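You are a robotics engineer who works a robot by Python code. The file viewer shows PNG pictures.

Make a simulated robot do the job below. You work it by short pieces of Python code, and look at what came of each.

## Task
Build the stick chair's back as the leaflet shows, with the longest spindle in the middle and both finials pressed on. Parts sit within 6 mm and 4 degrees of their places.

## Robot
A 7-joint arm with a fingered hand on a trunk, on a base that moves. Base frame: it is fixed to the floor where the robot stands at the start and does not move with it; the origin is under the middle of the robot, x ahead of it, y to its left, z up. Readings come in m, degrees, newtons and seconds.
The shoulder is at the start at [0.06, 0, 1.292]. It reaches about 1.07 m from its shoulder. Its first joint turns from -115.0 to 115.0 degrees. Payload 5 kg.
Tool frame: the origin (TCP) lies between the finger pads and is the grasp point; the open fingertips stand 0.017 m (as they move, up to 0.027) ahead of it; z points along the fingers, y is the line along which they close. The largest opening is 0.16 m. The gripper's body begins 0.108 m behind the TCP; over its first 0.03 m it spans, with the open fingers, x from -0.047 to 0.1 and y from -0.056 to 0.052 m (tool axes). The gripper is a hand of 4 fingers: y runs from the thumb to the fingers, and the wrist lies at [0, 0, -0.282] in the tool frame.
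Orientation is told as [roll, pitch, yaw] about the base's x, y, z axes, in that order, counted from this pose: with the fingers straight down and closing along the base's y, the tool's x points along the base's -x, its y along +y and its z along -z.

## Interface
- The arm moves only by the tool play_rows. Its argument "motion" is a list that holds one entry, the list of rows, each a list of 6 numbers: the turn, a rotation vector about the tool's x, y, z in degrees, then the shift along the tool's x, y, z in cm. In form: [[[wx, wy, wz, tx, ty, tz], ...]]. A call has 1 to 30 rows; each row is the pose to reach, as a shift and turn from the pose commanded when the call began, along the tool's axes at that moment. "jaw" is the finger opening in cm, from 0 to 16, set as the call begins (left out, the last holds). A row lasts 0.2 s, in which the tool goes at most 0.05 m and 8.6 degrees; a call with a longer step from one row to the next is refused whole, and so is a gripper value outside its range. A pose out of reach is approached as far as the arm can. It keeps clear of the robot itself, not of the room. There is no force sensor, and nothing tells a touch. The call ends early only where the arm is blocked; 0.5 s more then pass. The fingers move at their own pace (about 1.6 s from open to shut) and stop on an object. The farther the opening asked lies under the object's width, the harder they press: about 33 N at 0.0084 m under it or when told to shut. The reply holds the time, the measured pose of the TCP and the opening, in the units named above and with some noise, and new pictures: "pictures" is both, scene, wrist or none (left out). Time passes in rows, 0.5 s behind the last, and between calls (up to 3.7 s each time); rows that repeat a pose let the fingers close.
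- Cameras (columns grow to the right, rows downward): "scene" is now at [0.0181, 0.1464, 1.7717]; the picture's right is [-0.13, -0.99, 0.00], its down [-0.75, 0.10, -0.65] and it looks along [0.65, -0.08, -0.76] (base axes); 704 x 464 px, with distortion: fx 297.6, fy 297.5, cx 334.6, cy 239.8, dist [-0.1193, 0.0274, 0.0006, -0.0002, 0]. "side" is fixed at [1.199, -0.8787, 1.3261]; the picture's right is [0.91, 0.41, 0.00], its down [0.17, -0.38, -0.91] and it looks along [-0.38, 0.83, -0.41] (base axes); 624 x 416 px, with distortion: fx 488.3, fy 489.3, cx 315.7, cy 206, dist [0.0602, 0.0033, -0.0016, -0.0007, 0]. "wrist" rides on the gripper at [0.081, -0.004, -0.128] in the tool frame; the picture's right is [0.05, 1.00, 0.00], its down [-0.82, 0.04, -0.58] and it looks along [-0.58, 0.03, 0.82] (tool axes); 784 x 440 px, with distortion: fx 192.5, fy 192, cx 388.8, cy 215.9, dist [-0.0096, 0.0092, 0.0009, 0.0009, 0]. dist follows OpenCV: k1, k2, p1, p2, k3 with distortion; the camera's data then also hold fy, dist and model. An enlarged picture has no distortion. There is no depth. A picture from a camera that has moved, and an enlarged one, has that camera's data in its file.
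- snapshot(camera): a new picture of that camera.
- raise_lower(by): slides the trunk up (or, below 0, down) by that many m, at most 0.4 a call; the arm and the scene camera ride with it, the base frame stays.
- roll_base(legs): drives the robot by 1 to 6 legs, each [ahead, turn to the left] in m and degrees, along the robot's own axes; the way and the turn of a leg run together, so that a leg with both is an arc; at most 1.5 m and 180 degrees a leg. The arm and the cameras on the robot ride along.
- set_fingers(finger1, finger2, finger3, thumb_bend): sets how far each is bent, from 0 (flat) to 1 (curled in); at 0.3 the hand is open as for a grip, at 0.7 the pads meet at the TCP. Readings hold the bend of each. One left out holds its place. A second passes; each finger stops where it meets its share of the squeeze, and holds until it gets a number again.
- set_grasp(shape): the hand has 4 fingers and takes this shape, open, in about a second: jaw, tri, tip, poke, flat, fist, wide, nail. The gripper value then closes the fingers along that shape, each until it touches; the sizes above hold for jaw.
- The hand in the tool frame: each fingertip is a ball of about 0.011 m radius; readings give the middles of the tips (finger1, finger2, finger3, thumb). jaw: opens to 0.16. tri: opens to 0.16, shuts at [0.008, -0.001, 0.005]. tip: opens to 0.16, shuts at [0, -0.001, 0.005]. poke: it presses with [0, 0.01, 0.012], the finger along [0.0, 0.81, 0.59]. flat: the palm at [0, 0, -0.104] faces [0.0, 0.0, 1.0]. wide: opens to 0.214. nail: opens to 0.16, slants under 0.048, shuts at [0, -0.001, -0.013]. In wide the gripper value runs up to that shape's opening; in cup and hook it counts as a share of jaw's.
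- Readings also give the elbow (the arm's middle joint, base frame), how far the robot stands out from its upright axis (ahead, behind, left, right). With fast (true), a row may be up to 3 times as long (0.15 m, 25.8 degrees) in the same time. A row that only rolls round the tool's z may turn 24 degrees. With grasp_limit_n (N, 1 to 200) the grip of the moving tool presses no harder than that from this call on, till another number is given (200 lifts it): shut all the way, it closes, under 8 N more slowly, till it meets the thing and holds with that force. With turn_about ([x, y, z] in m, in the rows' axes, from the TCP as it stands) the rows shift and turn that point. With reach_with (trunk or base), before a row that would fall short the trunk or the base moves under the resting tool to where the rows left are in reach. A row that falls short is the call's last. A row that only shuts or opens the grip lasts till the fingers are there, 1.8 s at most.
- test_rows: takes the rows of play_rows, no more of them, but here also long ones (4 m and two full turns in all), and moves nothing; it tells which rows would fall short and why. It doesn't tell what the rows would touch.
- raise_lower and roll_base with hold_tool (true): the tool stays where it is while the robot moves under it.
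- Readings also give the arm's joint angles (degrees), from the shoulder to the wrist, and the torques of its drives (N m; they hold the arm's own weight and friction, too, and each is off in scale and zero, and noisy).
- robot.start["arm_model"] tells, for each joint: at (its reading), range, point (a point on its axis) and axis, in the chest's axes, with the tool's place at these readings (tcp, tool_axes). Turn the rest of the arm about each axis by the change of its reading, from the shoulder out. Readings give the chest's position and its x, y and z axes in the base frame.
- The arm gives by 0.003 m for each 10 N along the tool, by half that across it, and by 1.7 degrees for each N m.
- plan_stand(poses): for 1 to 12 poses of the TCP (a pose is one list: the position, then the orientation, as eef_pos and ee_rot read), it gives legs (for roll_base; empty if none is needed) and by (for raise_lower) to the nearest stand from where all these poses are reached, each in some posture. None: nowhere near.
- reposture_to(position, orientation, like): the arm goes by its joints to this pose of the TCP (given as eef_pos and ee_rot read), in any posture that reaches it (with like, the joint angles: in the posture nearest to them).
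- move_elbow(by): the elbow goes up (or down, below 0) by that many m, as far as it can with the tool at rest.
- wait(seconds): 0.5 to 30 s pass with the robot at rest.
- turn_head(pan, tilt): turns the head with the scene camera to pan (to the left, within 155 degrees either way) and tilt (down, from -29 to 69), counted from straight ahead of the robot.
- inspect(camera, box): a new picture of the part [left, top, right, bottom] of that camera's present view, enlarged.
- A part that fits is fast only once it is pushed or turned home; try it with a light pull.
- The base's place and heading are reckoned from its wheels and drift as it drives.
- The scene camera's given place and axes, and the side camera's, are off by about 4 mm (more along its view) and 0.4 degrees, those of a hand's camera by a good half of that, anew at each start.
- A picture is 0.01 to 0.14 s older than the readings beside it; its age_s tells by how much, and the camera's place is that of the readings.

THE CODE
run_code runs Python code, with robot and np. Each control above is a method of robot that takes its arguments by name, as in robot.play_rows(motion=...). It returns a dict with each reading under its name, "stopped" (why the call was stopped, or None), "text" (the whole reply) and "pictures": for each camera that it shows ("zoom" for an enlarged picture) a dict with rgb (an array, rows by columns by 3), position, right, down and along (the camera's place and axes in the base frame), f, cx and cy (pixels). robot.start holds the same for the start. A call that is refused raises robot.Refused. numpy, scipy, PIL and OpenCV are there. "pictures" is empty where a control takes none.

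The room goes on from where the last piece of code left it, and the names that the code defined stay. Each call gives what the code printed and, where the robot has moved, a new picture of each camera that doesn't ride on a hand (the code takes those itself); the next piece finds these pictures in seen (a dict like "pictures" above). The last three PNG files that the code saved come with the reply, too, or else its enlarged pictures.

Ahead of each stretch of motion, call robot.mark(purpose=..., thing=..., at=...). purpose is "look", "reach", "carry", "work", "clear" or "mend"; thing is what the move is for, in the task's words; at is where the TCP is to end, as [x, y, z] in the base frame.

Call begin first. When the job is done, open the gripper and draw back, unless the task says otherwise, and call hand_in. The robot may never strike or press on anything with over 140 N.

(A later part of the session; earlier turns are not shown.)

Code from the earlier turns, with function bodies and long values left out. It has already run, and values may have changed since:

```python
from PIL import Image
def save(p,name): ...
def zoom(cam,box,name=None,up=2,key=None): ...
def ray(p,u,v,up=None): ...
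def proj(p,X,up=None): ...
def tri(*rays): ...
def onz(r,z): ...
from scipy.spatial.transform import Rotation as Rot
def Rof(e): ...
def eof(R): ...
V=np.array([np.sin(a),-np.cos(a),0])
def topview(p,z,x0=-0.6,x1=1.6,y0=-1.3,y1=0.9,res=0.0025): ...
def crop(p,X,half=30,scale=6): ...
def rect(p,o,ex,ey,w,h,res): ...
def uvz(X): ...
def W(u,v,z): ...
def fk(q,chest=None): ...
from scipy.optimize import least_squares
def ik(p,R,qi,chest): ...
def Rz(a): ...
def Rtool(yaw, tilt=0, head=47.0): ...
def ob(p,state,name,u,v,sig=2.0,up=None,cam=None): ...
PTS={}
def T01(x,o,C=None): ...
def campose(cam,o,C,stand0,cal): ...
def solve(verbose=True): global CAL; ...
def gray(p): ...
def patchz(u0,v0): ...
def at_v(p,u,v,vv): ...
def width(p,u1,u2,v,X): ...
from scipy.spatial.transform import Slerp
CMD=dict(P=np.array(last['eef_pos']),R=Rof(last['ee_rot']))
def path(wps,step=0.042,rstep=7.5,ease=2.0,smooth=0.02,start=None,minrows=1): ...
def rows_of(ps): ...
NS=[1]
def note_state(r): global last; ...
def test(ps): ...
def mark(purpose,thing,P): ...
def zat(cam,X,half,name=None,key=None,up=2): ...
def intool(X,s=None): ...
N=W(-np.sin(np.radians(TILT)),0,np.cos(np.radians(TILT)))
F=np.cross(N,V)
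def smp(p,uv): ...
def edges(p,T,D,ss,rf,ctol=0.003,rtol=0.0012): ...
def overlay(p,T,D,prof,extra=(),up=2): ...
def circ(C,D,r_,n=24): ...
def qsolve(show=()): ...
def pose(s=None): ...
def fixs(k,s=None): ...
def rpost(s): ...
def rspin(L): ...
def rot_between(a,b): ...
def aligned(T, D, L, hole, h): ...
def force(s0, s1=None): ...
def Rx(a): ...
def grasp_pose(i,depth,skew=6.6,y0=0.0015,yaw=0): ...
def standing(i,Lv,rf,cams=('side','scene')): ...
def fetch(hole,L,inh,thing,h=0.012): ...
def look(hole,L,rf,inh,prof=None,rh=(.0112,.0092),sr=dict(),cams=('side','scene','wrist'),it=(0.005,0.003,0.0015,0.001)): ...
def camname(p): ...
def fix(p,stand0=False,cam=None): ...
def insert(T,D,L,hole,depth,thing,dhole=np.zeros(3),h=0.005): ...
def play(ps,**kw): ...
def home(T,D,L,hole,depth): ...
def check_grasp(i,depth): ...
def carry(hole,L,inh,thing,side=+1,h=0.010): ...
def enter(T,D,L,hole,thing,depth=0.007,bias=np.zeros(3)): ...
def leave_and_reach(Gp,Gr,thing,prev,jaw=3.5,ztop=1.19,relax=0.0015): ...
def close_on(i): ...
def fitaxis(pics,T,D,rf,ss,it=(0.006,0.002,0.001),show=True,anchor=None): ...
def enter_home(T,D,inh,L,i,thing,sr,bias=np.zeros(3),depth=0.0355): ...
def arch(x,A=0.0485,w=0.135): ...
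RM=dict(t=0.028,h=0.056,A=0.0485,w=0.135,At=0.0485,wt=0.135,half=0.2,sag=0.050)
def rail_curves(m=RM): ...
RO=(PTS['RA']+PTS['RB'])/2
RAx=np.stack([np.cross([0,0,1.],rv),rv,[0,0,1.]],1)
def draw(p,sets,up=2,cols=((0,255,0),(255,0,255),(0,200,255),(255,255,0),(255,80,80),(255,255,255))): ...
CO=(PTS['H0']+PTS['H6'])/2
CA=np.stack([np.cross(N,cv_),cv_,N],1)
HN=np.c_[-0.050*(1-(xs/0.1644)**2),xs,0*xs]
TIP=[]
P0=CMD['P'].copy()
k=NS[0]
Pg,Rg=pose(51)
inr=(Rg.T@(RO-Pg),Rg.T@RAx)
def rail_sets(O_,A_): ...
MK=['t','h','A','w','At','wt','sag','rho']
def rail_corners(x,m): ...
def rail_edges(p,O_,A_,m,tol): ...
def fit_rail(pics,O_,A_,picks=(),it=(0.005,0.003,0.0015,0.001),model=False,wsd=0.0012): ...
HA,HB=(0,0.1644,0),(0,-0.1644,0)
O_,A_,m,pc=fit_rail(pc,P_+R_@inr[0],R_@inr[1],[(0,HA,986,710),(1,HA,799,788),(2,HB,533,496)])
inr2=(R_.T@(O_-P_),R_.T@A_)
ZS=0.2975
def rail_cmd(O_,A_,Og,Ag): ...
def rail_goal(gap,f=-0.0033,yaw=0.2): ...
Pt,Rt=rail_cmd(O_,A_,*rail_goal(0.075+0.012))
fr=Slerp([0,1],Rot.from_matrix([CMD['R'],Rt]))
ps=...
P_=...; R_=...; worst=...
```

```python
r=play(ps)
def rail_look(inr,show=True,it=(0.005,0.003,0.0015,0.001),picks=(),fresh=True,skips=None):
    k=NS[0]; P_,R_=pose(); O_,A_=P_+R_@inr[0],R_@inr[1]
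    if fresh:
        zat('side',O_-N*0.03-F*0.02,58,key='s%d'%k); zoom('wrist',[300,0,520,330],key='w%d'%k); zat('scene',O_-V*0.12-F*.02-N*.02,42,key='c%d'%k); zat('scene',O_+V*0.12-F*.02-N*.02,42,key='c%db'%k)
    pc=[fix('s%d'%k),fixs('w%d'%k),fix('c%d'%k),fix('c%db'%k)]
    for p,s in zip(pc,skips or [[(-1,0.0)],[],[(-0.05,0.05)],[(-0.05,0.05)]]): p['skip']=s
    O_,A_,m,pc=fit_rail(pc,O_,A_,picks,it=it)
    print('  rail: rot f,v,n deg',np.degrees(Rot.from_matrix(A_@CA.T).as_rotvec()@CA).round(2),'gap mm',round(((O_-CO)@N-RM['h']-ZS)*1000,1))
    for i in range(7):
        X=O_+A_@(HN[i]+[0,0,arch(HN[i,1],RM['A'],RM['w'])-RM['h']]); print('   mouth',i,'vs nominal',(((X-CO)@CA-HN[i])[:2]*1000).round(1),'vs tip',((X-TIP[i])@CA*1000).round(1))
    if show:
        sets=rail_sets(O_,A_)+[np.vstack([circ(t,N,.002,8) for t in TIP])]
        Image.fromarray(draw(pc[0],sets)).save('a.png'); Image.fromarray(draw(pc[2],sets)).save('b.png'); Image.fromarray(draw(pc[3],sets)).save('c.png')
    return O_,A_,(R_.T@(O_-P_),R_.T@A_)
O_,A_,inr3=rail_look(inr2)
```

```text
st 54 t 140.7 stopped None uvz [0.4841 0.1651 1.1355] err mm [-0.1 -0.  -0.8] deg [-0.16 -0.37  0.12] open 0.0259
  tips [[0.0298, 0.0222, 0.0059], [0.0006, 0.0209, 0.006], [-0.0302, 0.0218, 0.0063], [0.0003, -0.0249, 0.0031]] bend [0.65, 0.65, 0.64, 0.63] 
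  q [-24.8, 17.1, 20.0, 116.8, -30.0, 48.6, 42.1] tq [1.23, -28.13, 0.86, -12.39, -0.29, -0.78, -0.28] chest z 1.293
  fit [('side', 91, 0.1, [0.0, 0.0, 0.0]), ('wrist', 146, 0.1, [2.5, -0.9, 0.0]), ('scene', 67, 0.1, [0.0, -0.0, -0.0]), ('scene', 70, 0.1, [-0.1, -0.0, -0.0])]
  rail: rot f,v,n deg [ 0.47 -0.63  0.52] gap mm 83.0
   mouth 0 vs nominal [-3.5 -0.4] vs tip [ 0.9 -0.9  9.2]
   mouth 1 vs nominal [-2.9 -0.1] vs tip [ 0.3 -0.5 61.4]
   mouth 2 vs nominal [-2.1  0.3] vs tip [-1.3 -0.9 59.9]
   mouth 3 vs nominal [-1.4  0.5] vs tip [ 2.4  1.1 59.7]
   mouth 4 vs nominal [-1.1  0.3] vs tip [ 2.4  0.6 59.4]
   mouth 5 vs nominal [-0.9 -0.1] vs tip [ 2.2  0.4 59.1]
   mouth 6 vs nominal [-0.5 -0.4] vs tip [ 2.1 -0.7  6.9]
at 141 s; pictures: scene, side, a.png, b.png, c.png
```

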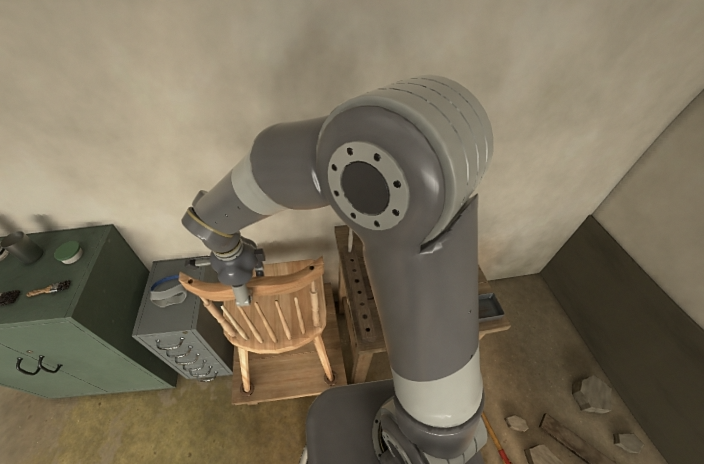

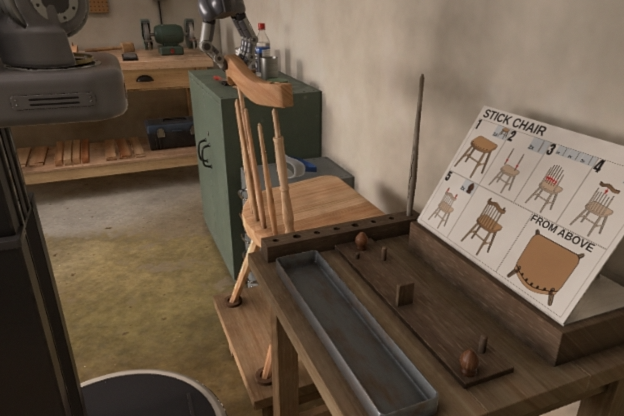

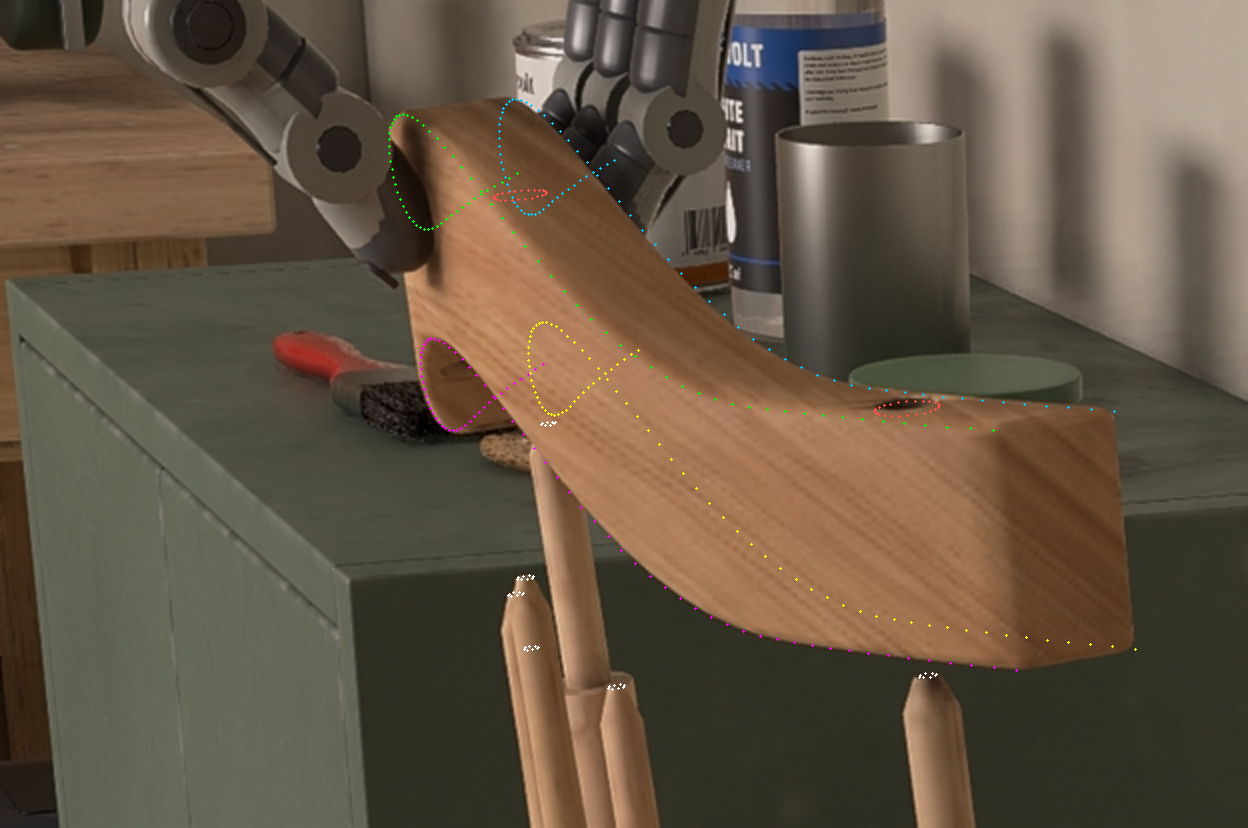

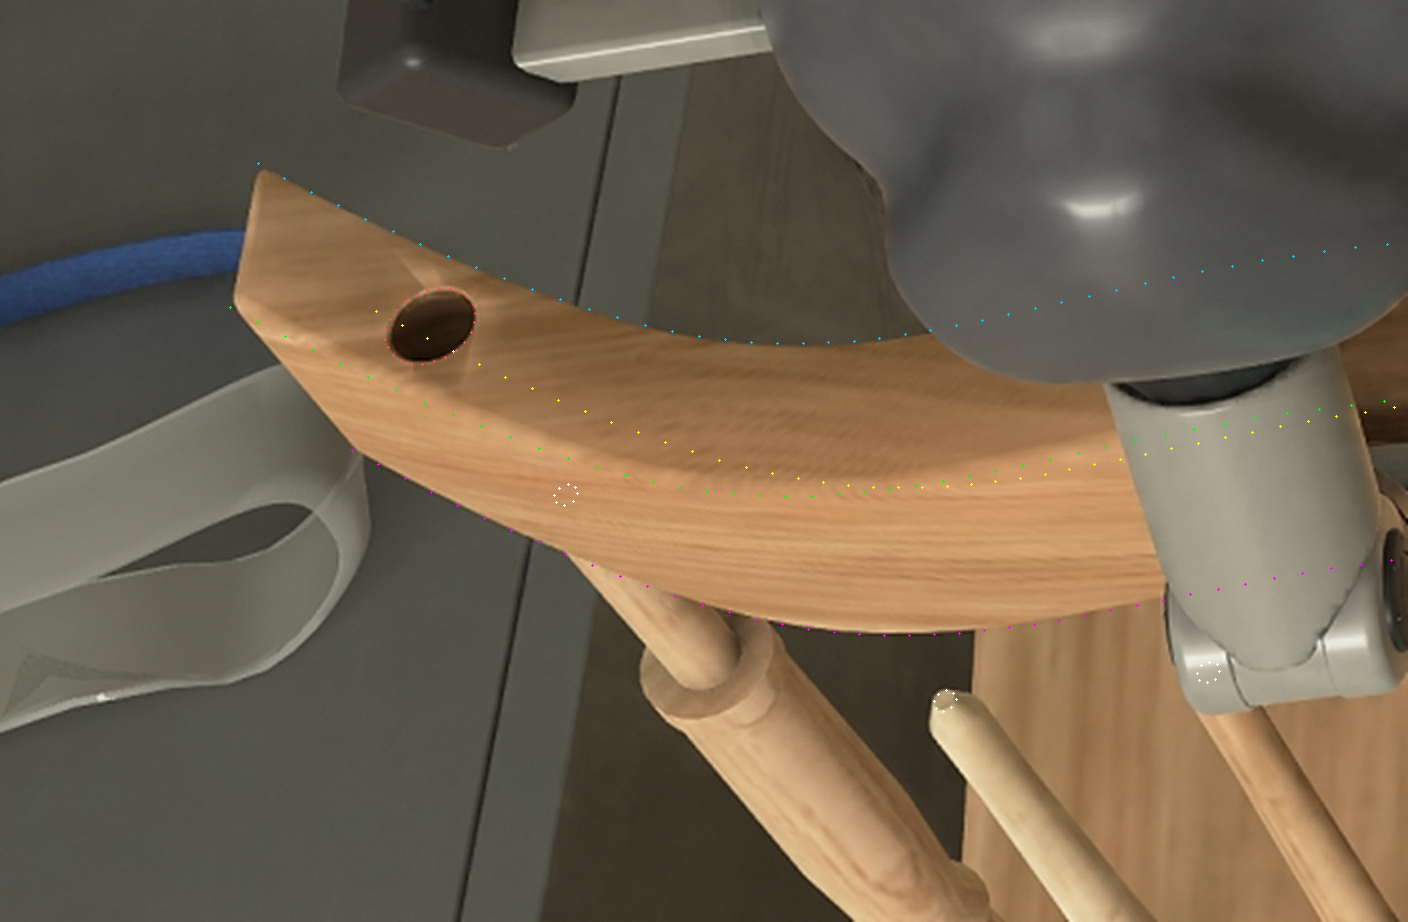

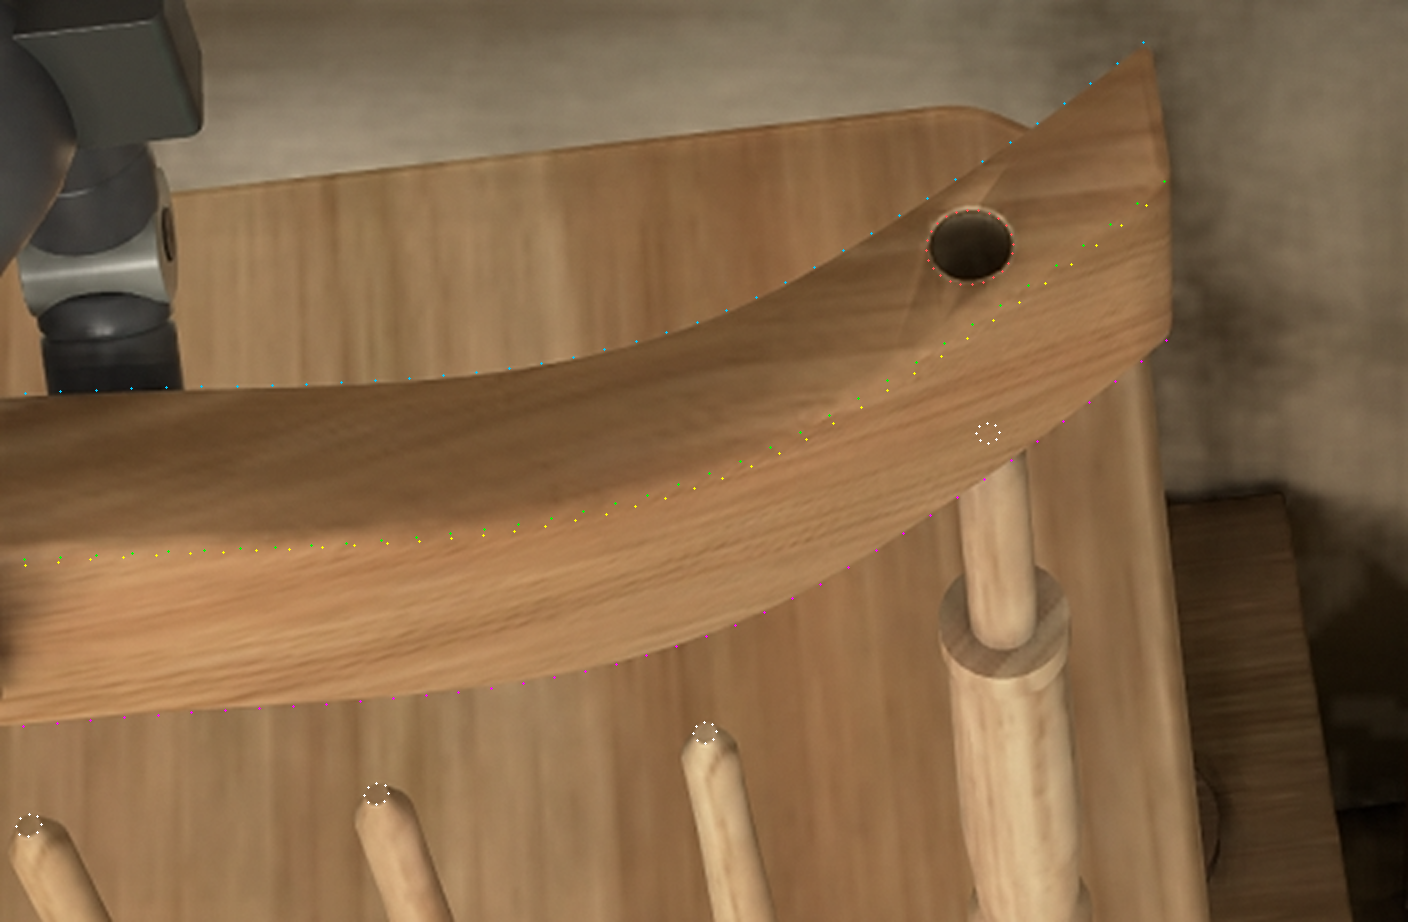

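```python
P1,R1=rail_cmd(O_,A_,*rail_goal(0.080,f=-0.0034,yaw=0.25))
mark("work","crest rail",P1-N*0.080)
ps=path([(P1,R1,0.002),(P1-N*0.020,R1,0.004)],ease=1.0,rstep=0.5); print(len(ps))
r=play(ps); force(54)
O_,A_,inr4=rail_look(inr3)
```

```text
9
st 55 t 142.9 stopped None uvz [0.4851 0.1643 1.1121] err mm [ 1.  -0.6 -0.5] deg [ 0.08 -0.11  0.13] open 0.0259
  tips [[0.0298, 0.0222, 0.0059], [0.0006, 0.0209, 0.006], [-0.0302, 0.0218, 0.0063], [0.0003, -0.0249, 0.0031]] bend [0.65, 0.65, 0.64, 0.63] 
  q [-26.5, 19.1, 18.7, 118.4, -32.0, 44.5, 47.1] tq [1.45, -29.15, 1.2, -12.05, -0.24, -0.69, -0.34] chest z 1.293
  give f,v,n mm [ 1.2 -0.5  0.2] dtq [ 0.22 -1.02  0.34  0.34  0.05  0.09 -0.06]
  fit [('side', 93, 0.11, [0.0, 0.1, 0.1]), ('wrist', 144, 0.1, [2.0, 1.1, -2.0]), ('scene', 64, 0.1, [0.0, 0.0, 0.0]), ('scene', 69, 0.09, [-0.1, -0.1, -0.1])]
  rail: rot f,v,n deg [-0.03  0.18 -0.08] gap mm 60.0
   mouth 0 vs nominal [-3.6  1.6] vs tip [  0.7   1.1 -15.3]
   mouth 1 vs nominal [-3.7  1.6] vs tip [-0.5  1.2 37. ]
   mouth 2 vs nominal [-3.9  1.6] vs tip [-3.1  0.4 35.8]
   mouth 3 vs nominal [-4.   1.6] vs tip [-0.2  2.2 36. ]
   mouth 4 vs nominal [-4.   1.6] vs tip [-0.5  1.9 36.2]
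   mouth 5 vs nominal [-4.   1.6] vs tip [-0.9  2.1 36.6]
   mouth 6 vs nominal [-4.1  1.6] vs tip [ -1.5   1.4 -14.7]
at 143 s; pictures: scene, side, a.png, b.png, c.png
```

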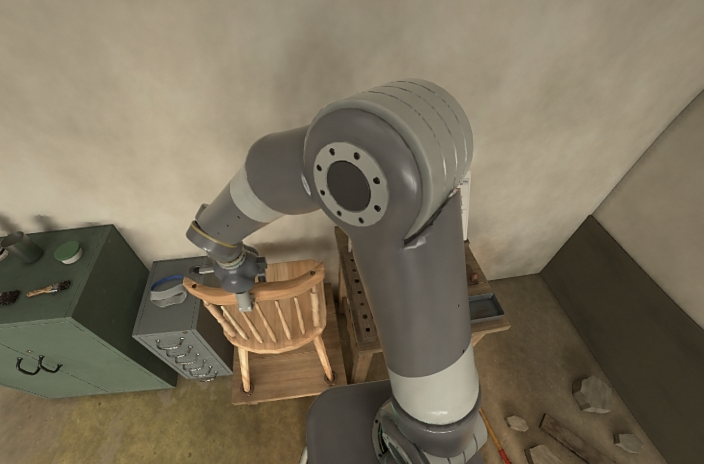

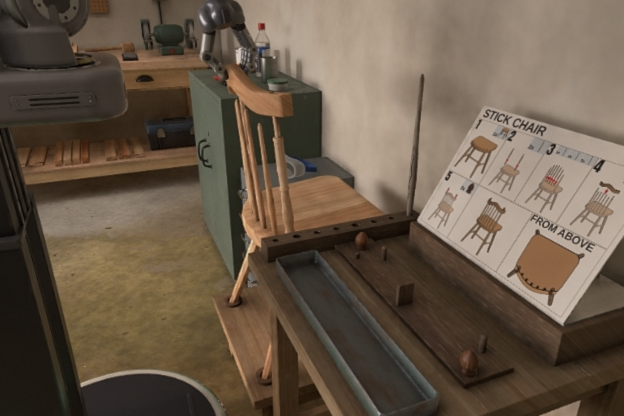

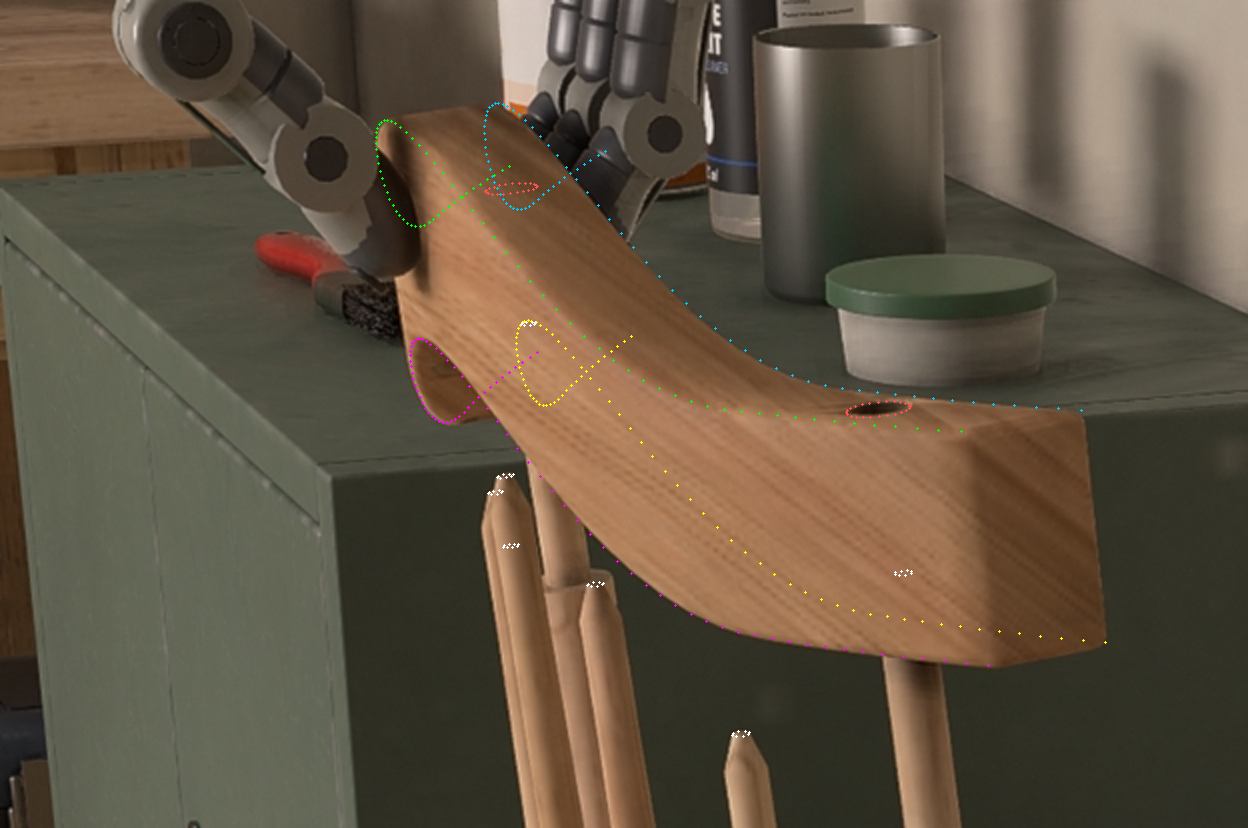

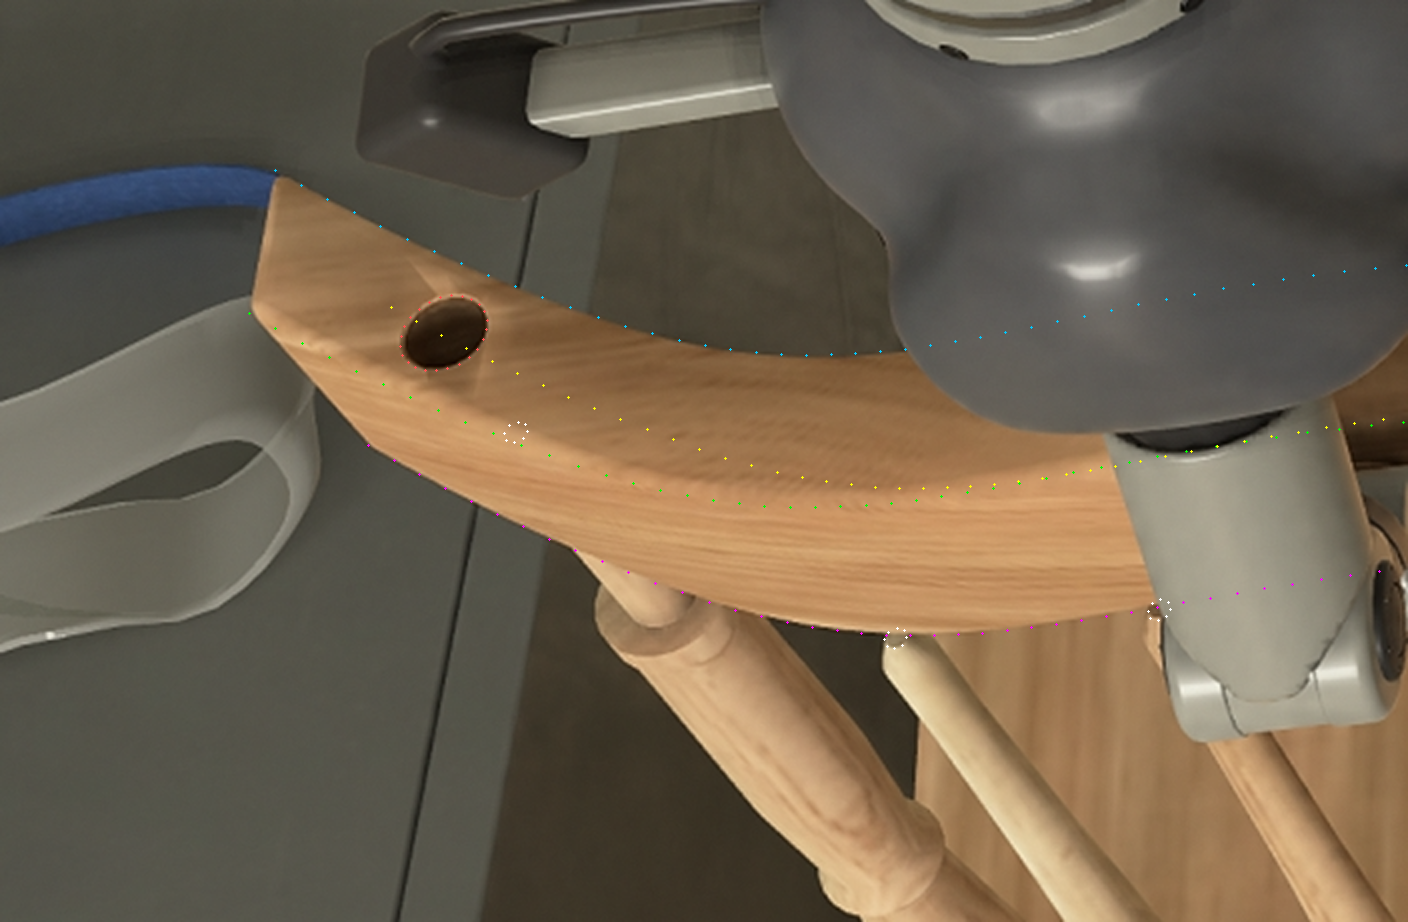

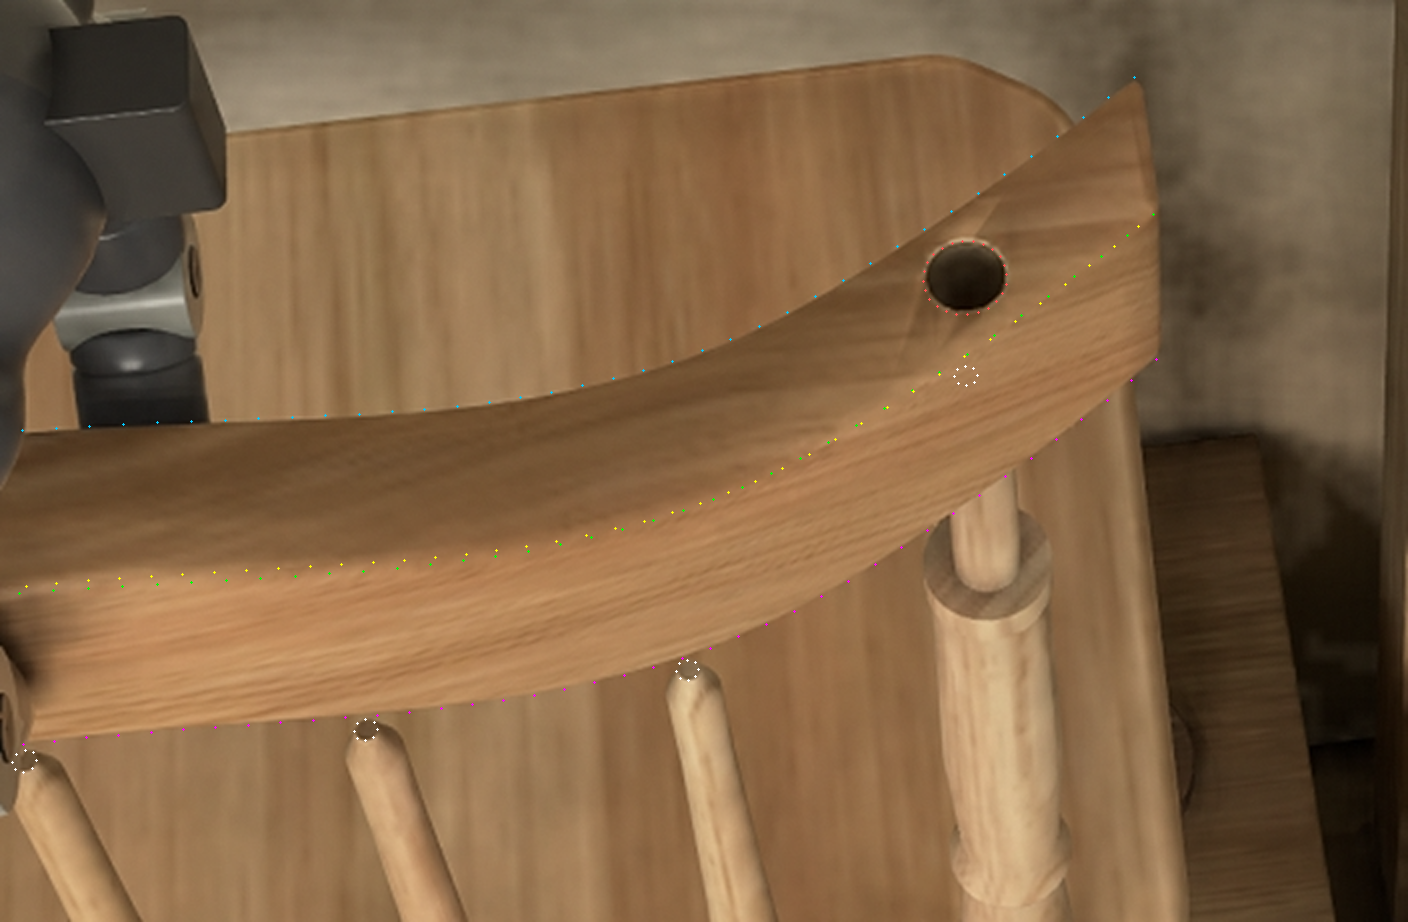

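```python
P0=CMD['P'].copy(); d=F*0.0012-V*0.0014
r=play(path([(P0+d-N*0.015,None,0.006),(P0+d-N*0.030,None,0.006)],ease=1.0)); force(55)
O_,A_,inr4=rail_look(inr4)
```

```text
st 56 t 144.6 stopped None uvz [0.4894 0.1621 1.0808] err mm [ 1.5 -1.4 -2. ] deg [ 0.08 -0.11  0.13] open 0.0259
  tips [[0.0298, 0.0222, 0.0059], [0.0006, 0.0209, 0.006], [-0.0302, 0.0218, 0.0063], [0.0003, -0.0249, 0.0031]] bend [0.65, 0.65, 0.64, 0.63] 
  q [-25.9, 23.1, 19.4, 118.6, -35.2, 40.7, 51.9] tq [1.26, -29.88, 1.07, -10.71, -0.27, -0.86, -0.32] chest z 1.2934
  give f,v,n mm [ 0.3 -0.9 -1.6] dtq [-0.19 -0.73 -0.13  1.34 -0.03 -0.17  0.02]
  fit [('side', 94, 0.1, [0.0, 0.1, 0.1]), ('wrist', 140, 0.11, [0.5, 0.6, -0.5]), ('scene', 67, 0.09, [0.0, 0.0, 0.0]), ('scene', 70, 0.1, [-0.1, -0.1, -0.1])]
  rail: rot f,v,n deg [-0.04  0.07 -0.09] gap mm 30.1
   mouth 0 vs nominal [-2.2 -0.7] vs tip [  2.2  -1.3 -45.2]
   mouth 1 vs nominal [-2.3 -0.8] vs tip [ 0.9 -1.2  7.1]
   mouth 2 vs nominal [-2.4 -0.8] vs tip [-1.6 -2.   5.9]
   mouth 3 vs nominal [-2.5 -0.8] vs tip [ 1.3 -0.2  6.1]
   mouth 4 vs nominal [-2.6 -0.8] vs tip [ 0.9 -0.5  6.4]
   mouth 5 vs nominal [-2.6 -0.8] vs tip [ 0.5 -0.3  6.8]
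   mouth 6 vs nominal [-2.7 -0.7] vs tip [ -0.1  -1.  -44.6]
at 145 s; pictures: scene, side, a.png, b.png, c.png
```

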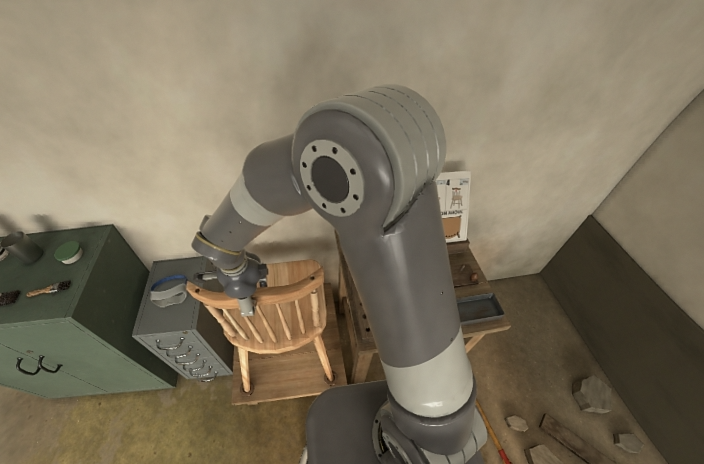

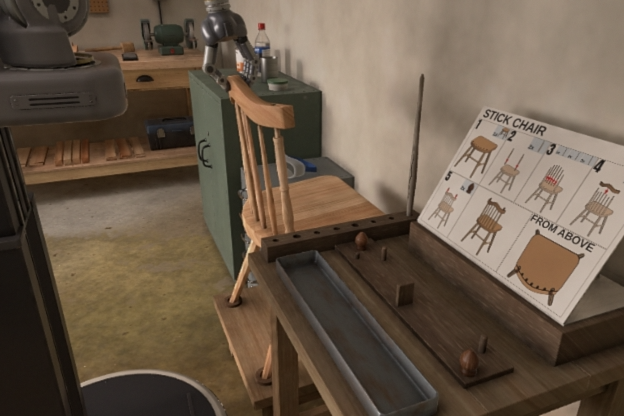

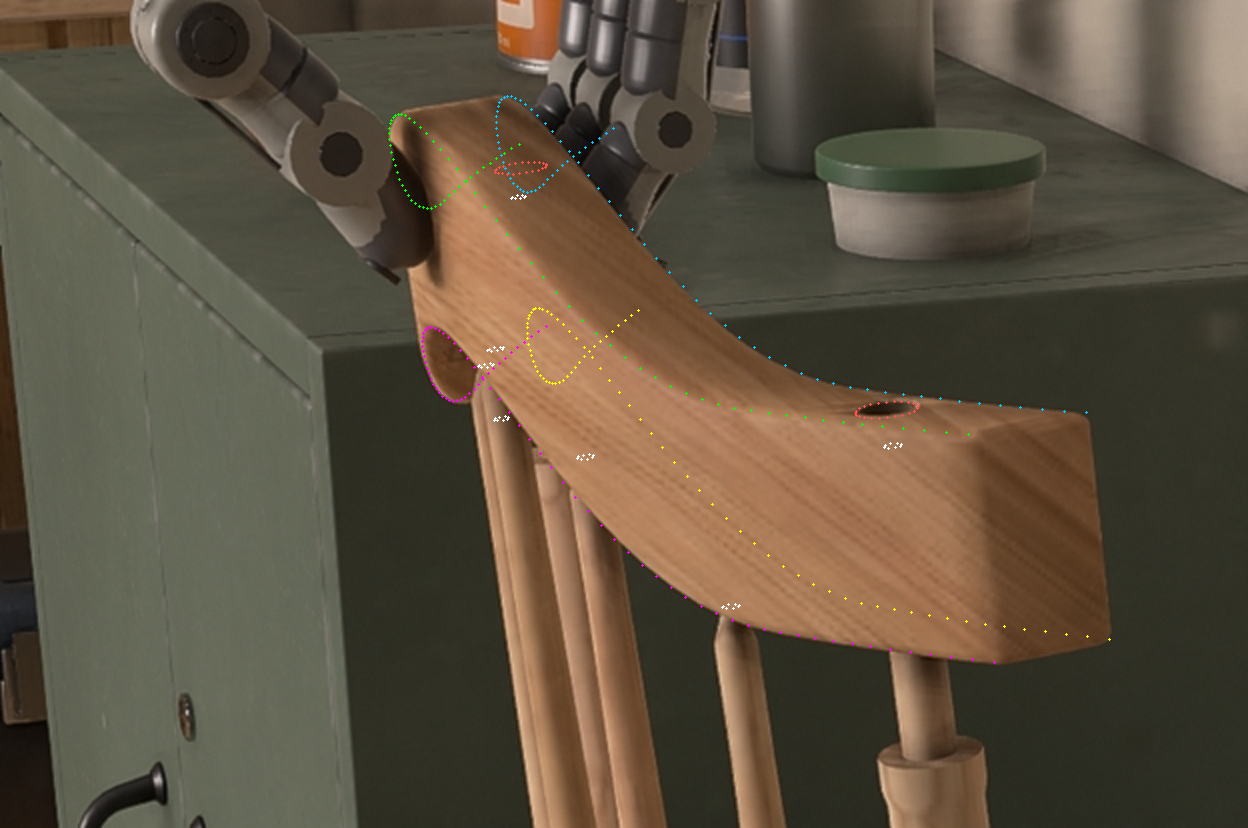

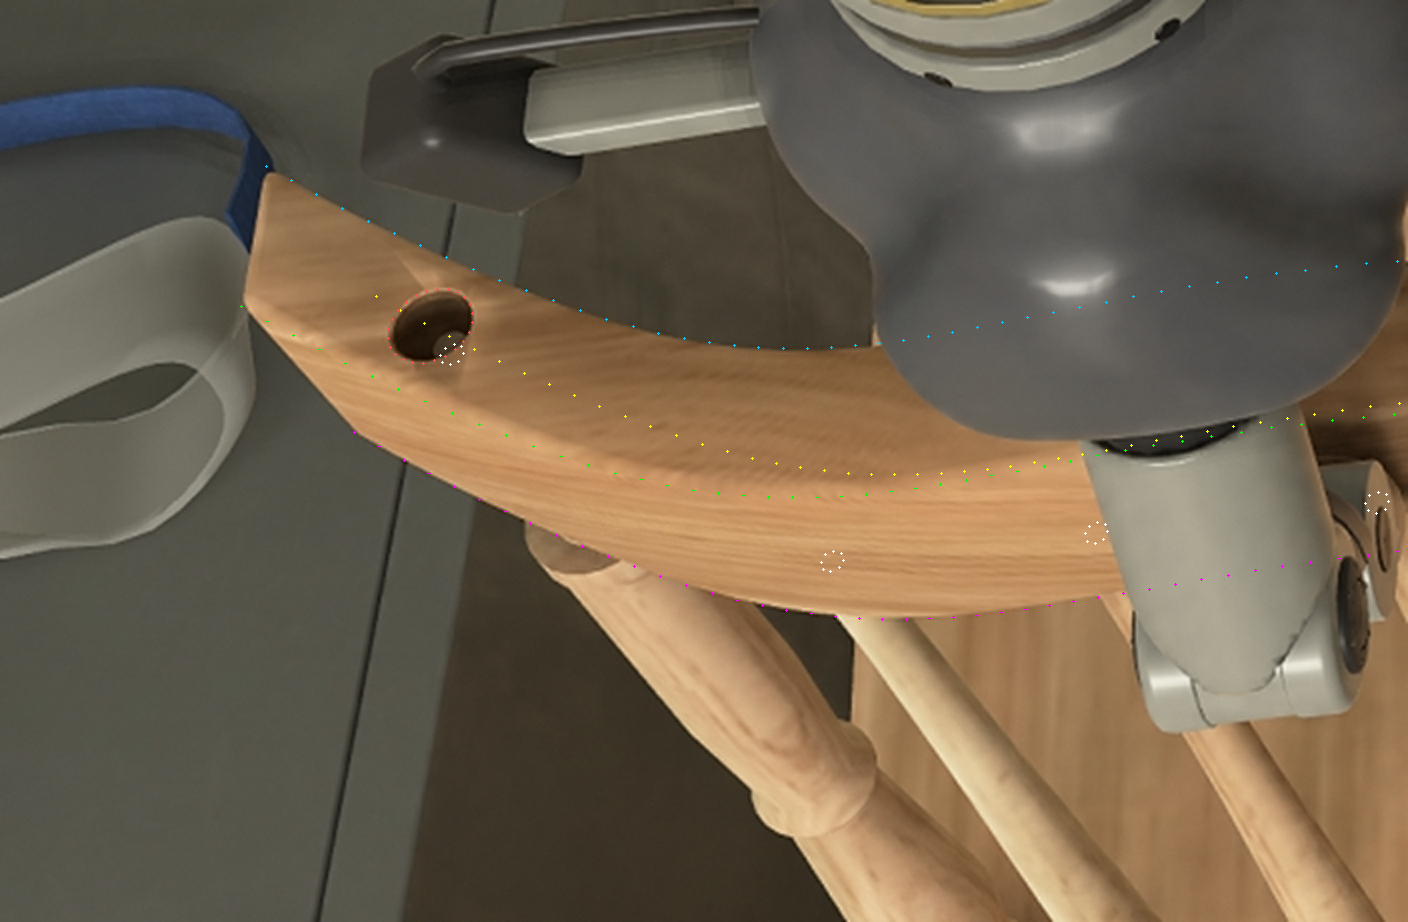

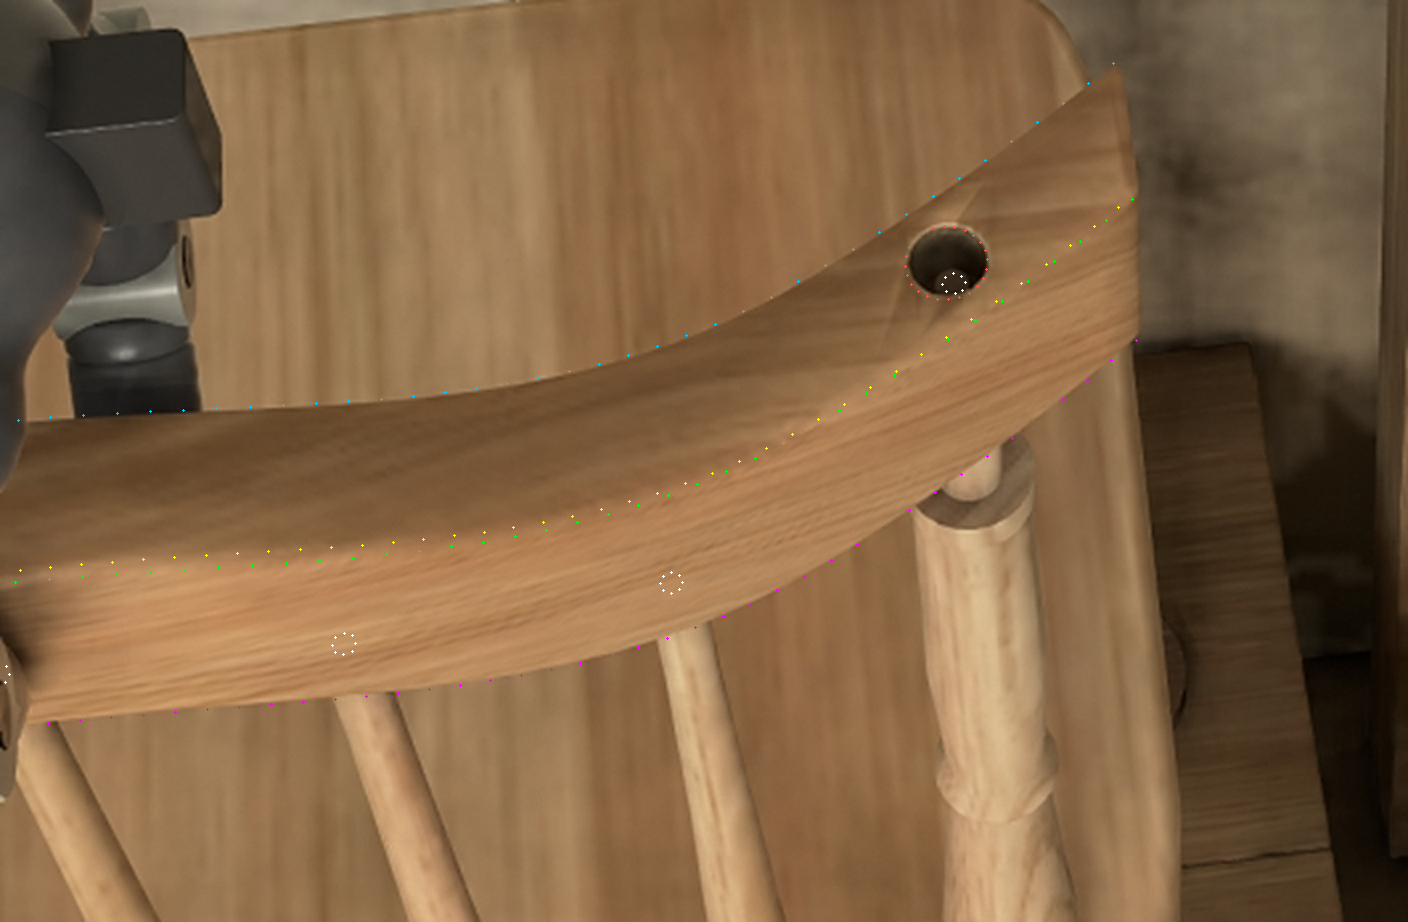

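```python
P0=CMD['P'].copy(); d=V*0.0009
r=play(path([(P0+d-N*0.003,None,0.002),(P0+d-N*0.015,None,0.003)],ease=1.0)); force(56)
O_,A_,inr4=rail_look(inr4,show=False)
```

```text
st 57 t 146.1 stopped None uvz [0.4903 0.1648 1.0677] err mm [ 1.   0.4 -0.2] deg [ 0.08 -0.11  0.13] open 0.026
  tips [[0.0296, 0.0209, 0.0056], [0.0006, 0.0209, 0.006], [-0.03, 0.0209, 0.0063], [0.0003, -0.0249, 0.0031]] bend [0.65, 0.65, 0.65, 0.63] 
  q [-26.4, 24.7, 18.5, 118.8, -36.0, 38.7, 53.5] tq [1.1, -31.56, 1.25, -10.48, -0.27, -0.77, -0.32] chest z 1.2934
  give f,v,n mm [-0.3  1.8  1.9] dtq [-0.16 -1.68  0.18  0.23  0.    0.09  0.  ]
  fit [('side', 91, 0.11, [0.1, 0.1, 0.2]), ('wrist', 146, 0.11, [0.5, 1.0, -1.0]), ('scene', 67, 0.11, [0.0, -0.0, -0.0]), ('scene', 69, 0.08, [-0.4, -0.1, -0.1])]
  rail: rot f,v,n deg [-0.05  0.54 -0.15] gap mm 15.8
   mouth 0 vs nominal [-1.   0.7] vs tip [  3.4   0.2 -59.5]
   mouth 1 vs nominal [-1.2  0.6] vs tip [ 2.   0.2 -7.4]
   mouth 2 vs nominal [-1.6  0.6] vs tip [-0.8 -0.6 -8.7]
   mouth 3 vs nominal [-1.9  0.5] vs tip [ 2.   1.2 -8.6]
   mouth 4 vs nominal [-1.9  0.6] vs tip [ 1.6  0.9 -8.2]
   mouth 5 vs nominal [-1.8  0.6] vs tip [ 1.4  1.1 -7.7]
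   mouth 6 vs nominal [-1.9  0.7] vs tip [  0.7   0.4 -58.9]
at 146 s; pictures: scene, side, 565_zoom.png, 567_zoom.png, 569_zoom.png
```

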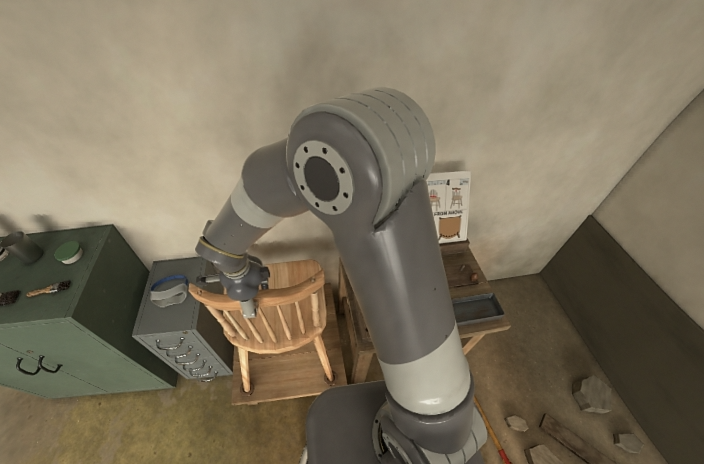

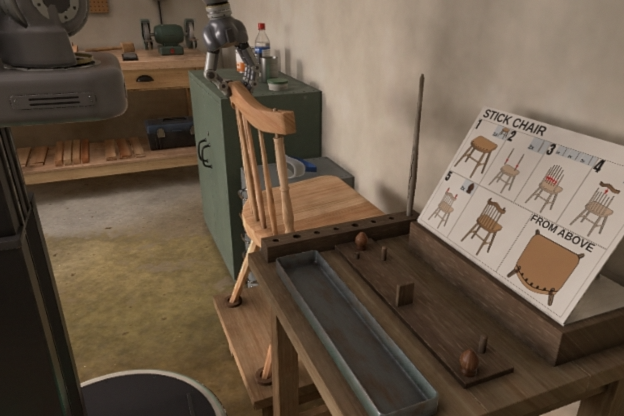

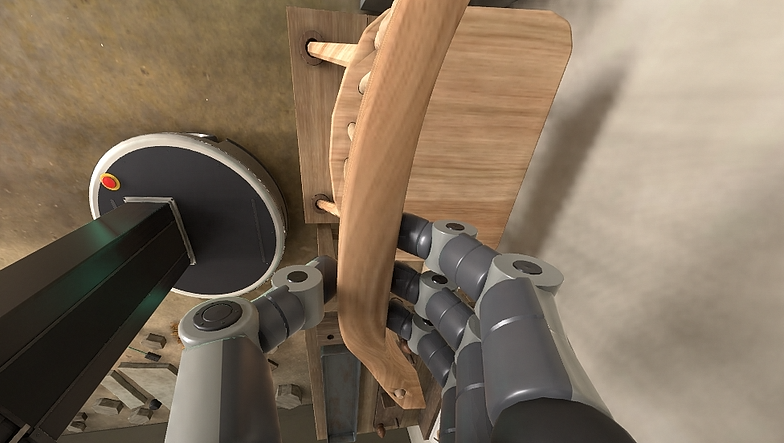

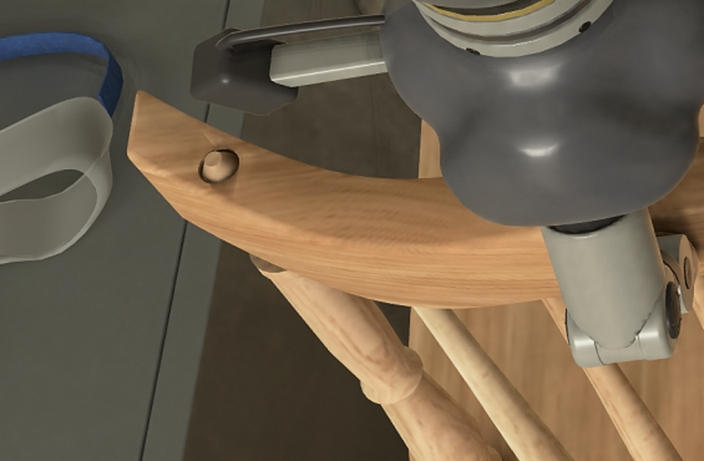

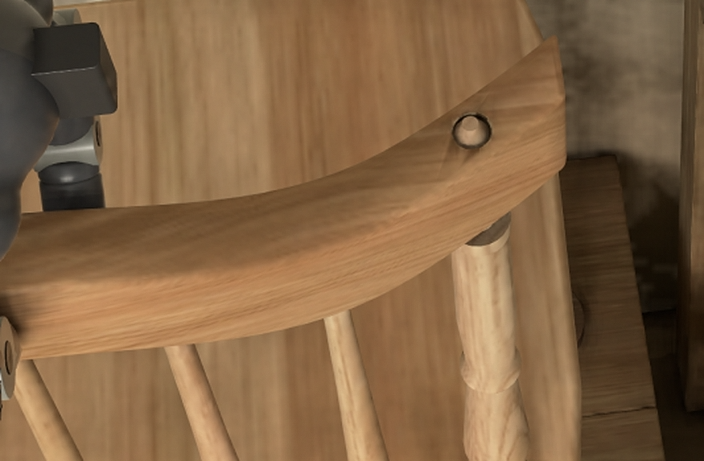

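```python
P0=CMD['P'].copy(); d=F*0.0015-V*0.0004
r=play(path([(P0+d-N*0.013,None,0.004),(P0+d-N*0.021,None,0.003)],ease=1.0)); force(57)
O_,A_,inr4=rail_look(inr4)
```

```text
st 58 t 147.6 stopped None uvz [0.4928 0.1632 1.0531] err mm [ 0.1 -0.8  6. ] deg [ 0.18 -0.01  0.13] open 0.0258
  tips [[0.0296, 0.0209, 0.0056], [0.0005, 0.0202, 0.0063], [-0.03, 0.0209, 0.0063], [0.0003, -0.0249, 0.0031]] bend [0.65, 0.65, 0.65, 0.63] 
  q [-27.6, 26.6, 17.3, 118.6, -37.0, 36.7, 55.6] tq [1.59, -21.26, 0.03, -6.99, -0.3, -1.05, -0.3] chest z 1.2937
  give f,v,n mm [-0.4 -1.2  6.2] dtq [ 0.49 10.3  -1.22  3.49 -0.03 -0.28  0.02]
  fit [('side', 91, 0.11, [0.1, 0.1, 0.1]), ('wrist', 139, 0.11, [1.2, 0.0, -0.2]), ('scene', 65, 0.11, [-0.0, -0.0, -0.0]), ('scene', 69, 0.1, [-0.1, -0.1, -0.1])]
  rail: rot f,v,n deg [0.1  1.17 0.01] gap mm 2.6
   mouth 0 vs nominal [-0.3 -0.9] vs tip [  4.1  -1.5 -72.3]
   mouth 1 vs nominal [-0.4 -0.9] vs tip [  2.8  -1.3 -20.6]
   mouth 2 vs nominal [-0.9 -0.9] vs tip [ -0.1  -2.  -22.3]
   mouth 3 vs nominal [-1.2 -0.8] vs tip [  2.6  -0.2 -22.3]
   mouth 4 vs nominal [-0.9 -0.9] vs tip [  2.6  -0.6 -22.1]
   mouth 5 vs nominal [-0.3 -0.9] vs tip [  2.8  -0.5 -21.5]
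   mouth 6 vs nominal [-0.2 -0.9] vs tip [  2.4  -1.2 -72.5]
at 148 s; pictures: scene, side, a.png, b.png, c.png
```

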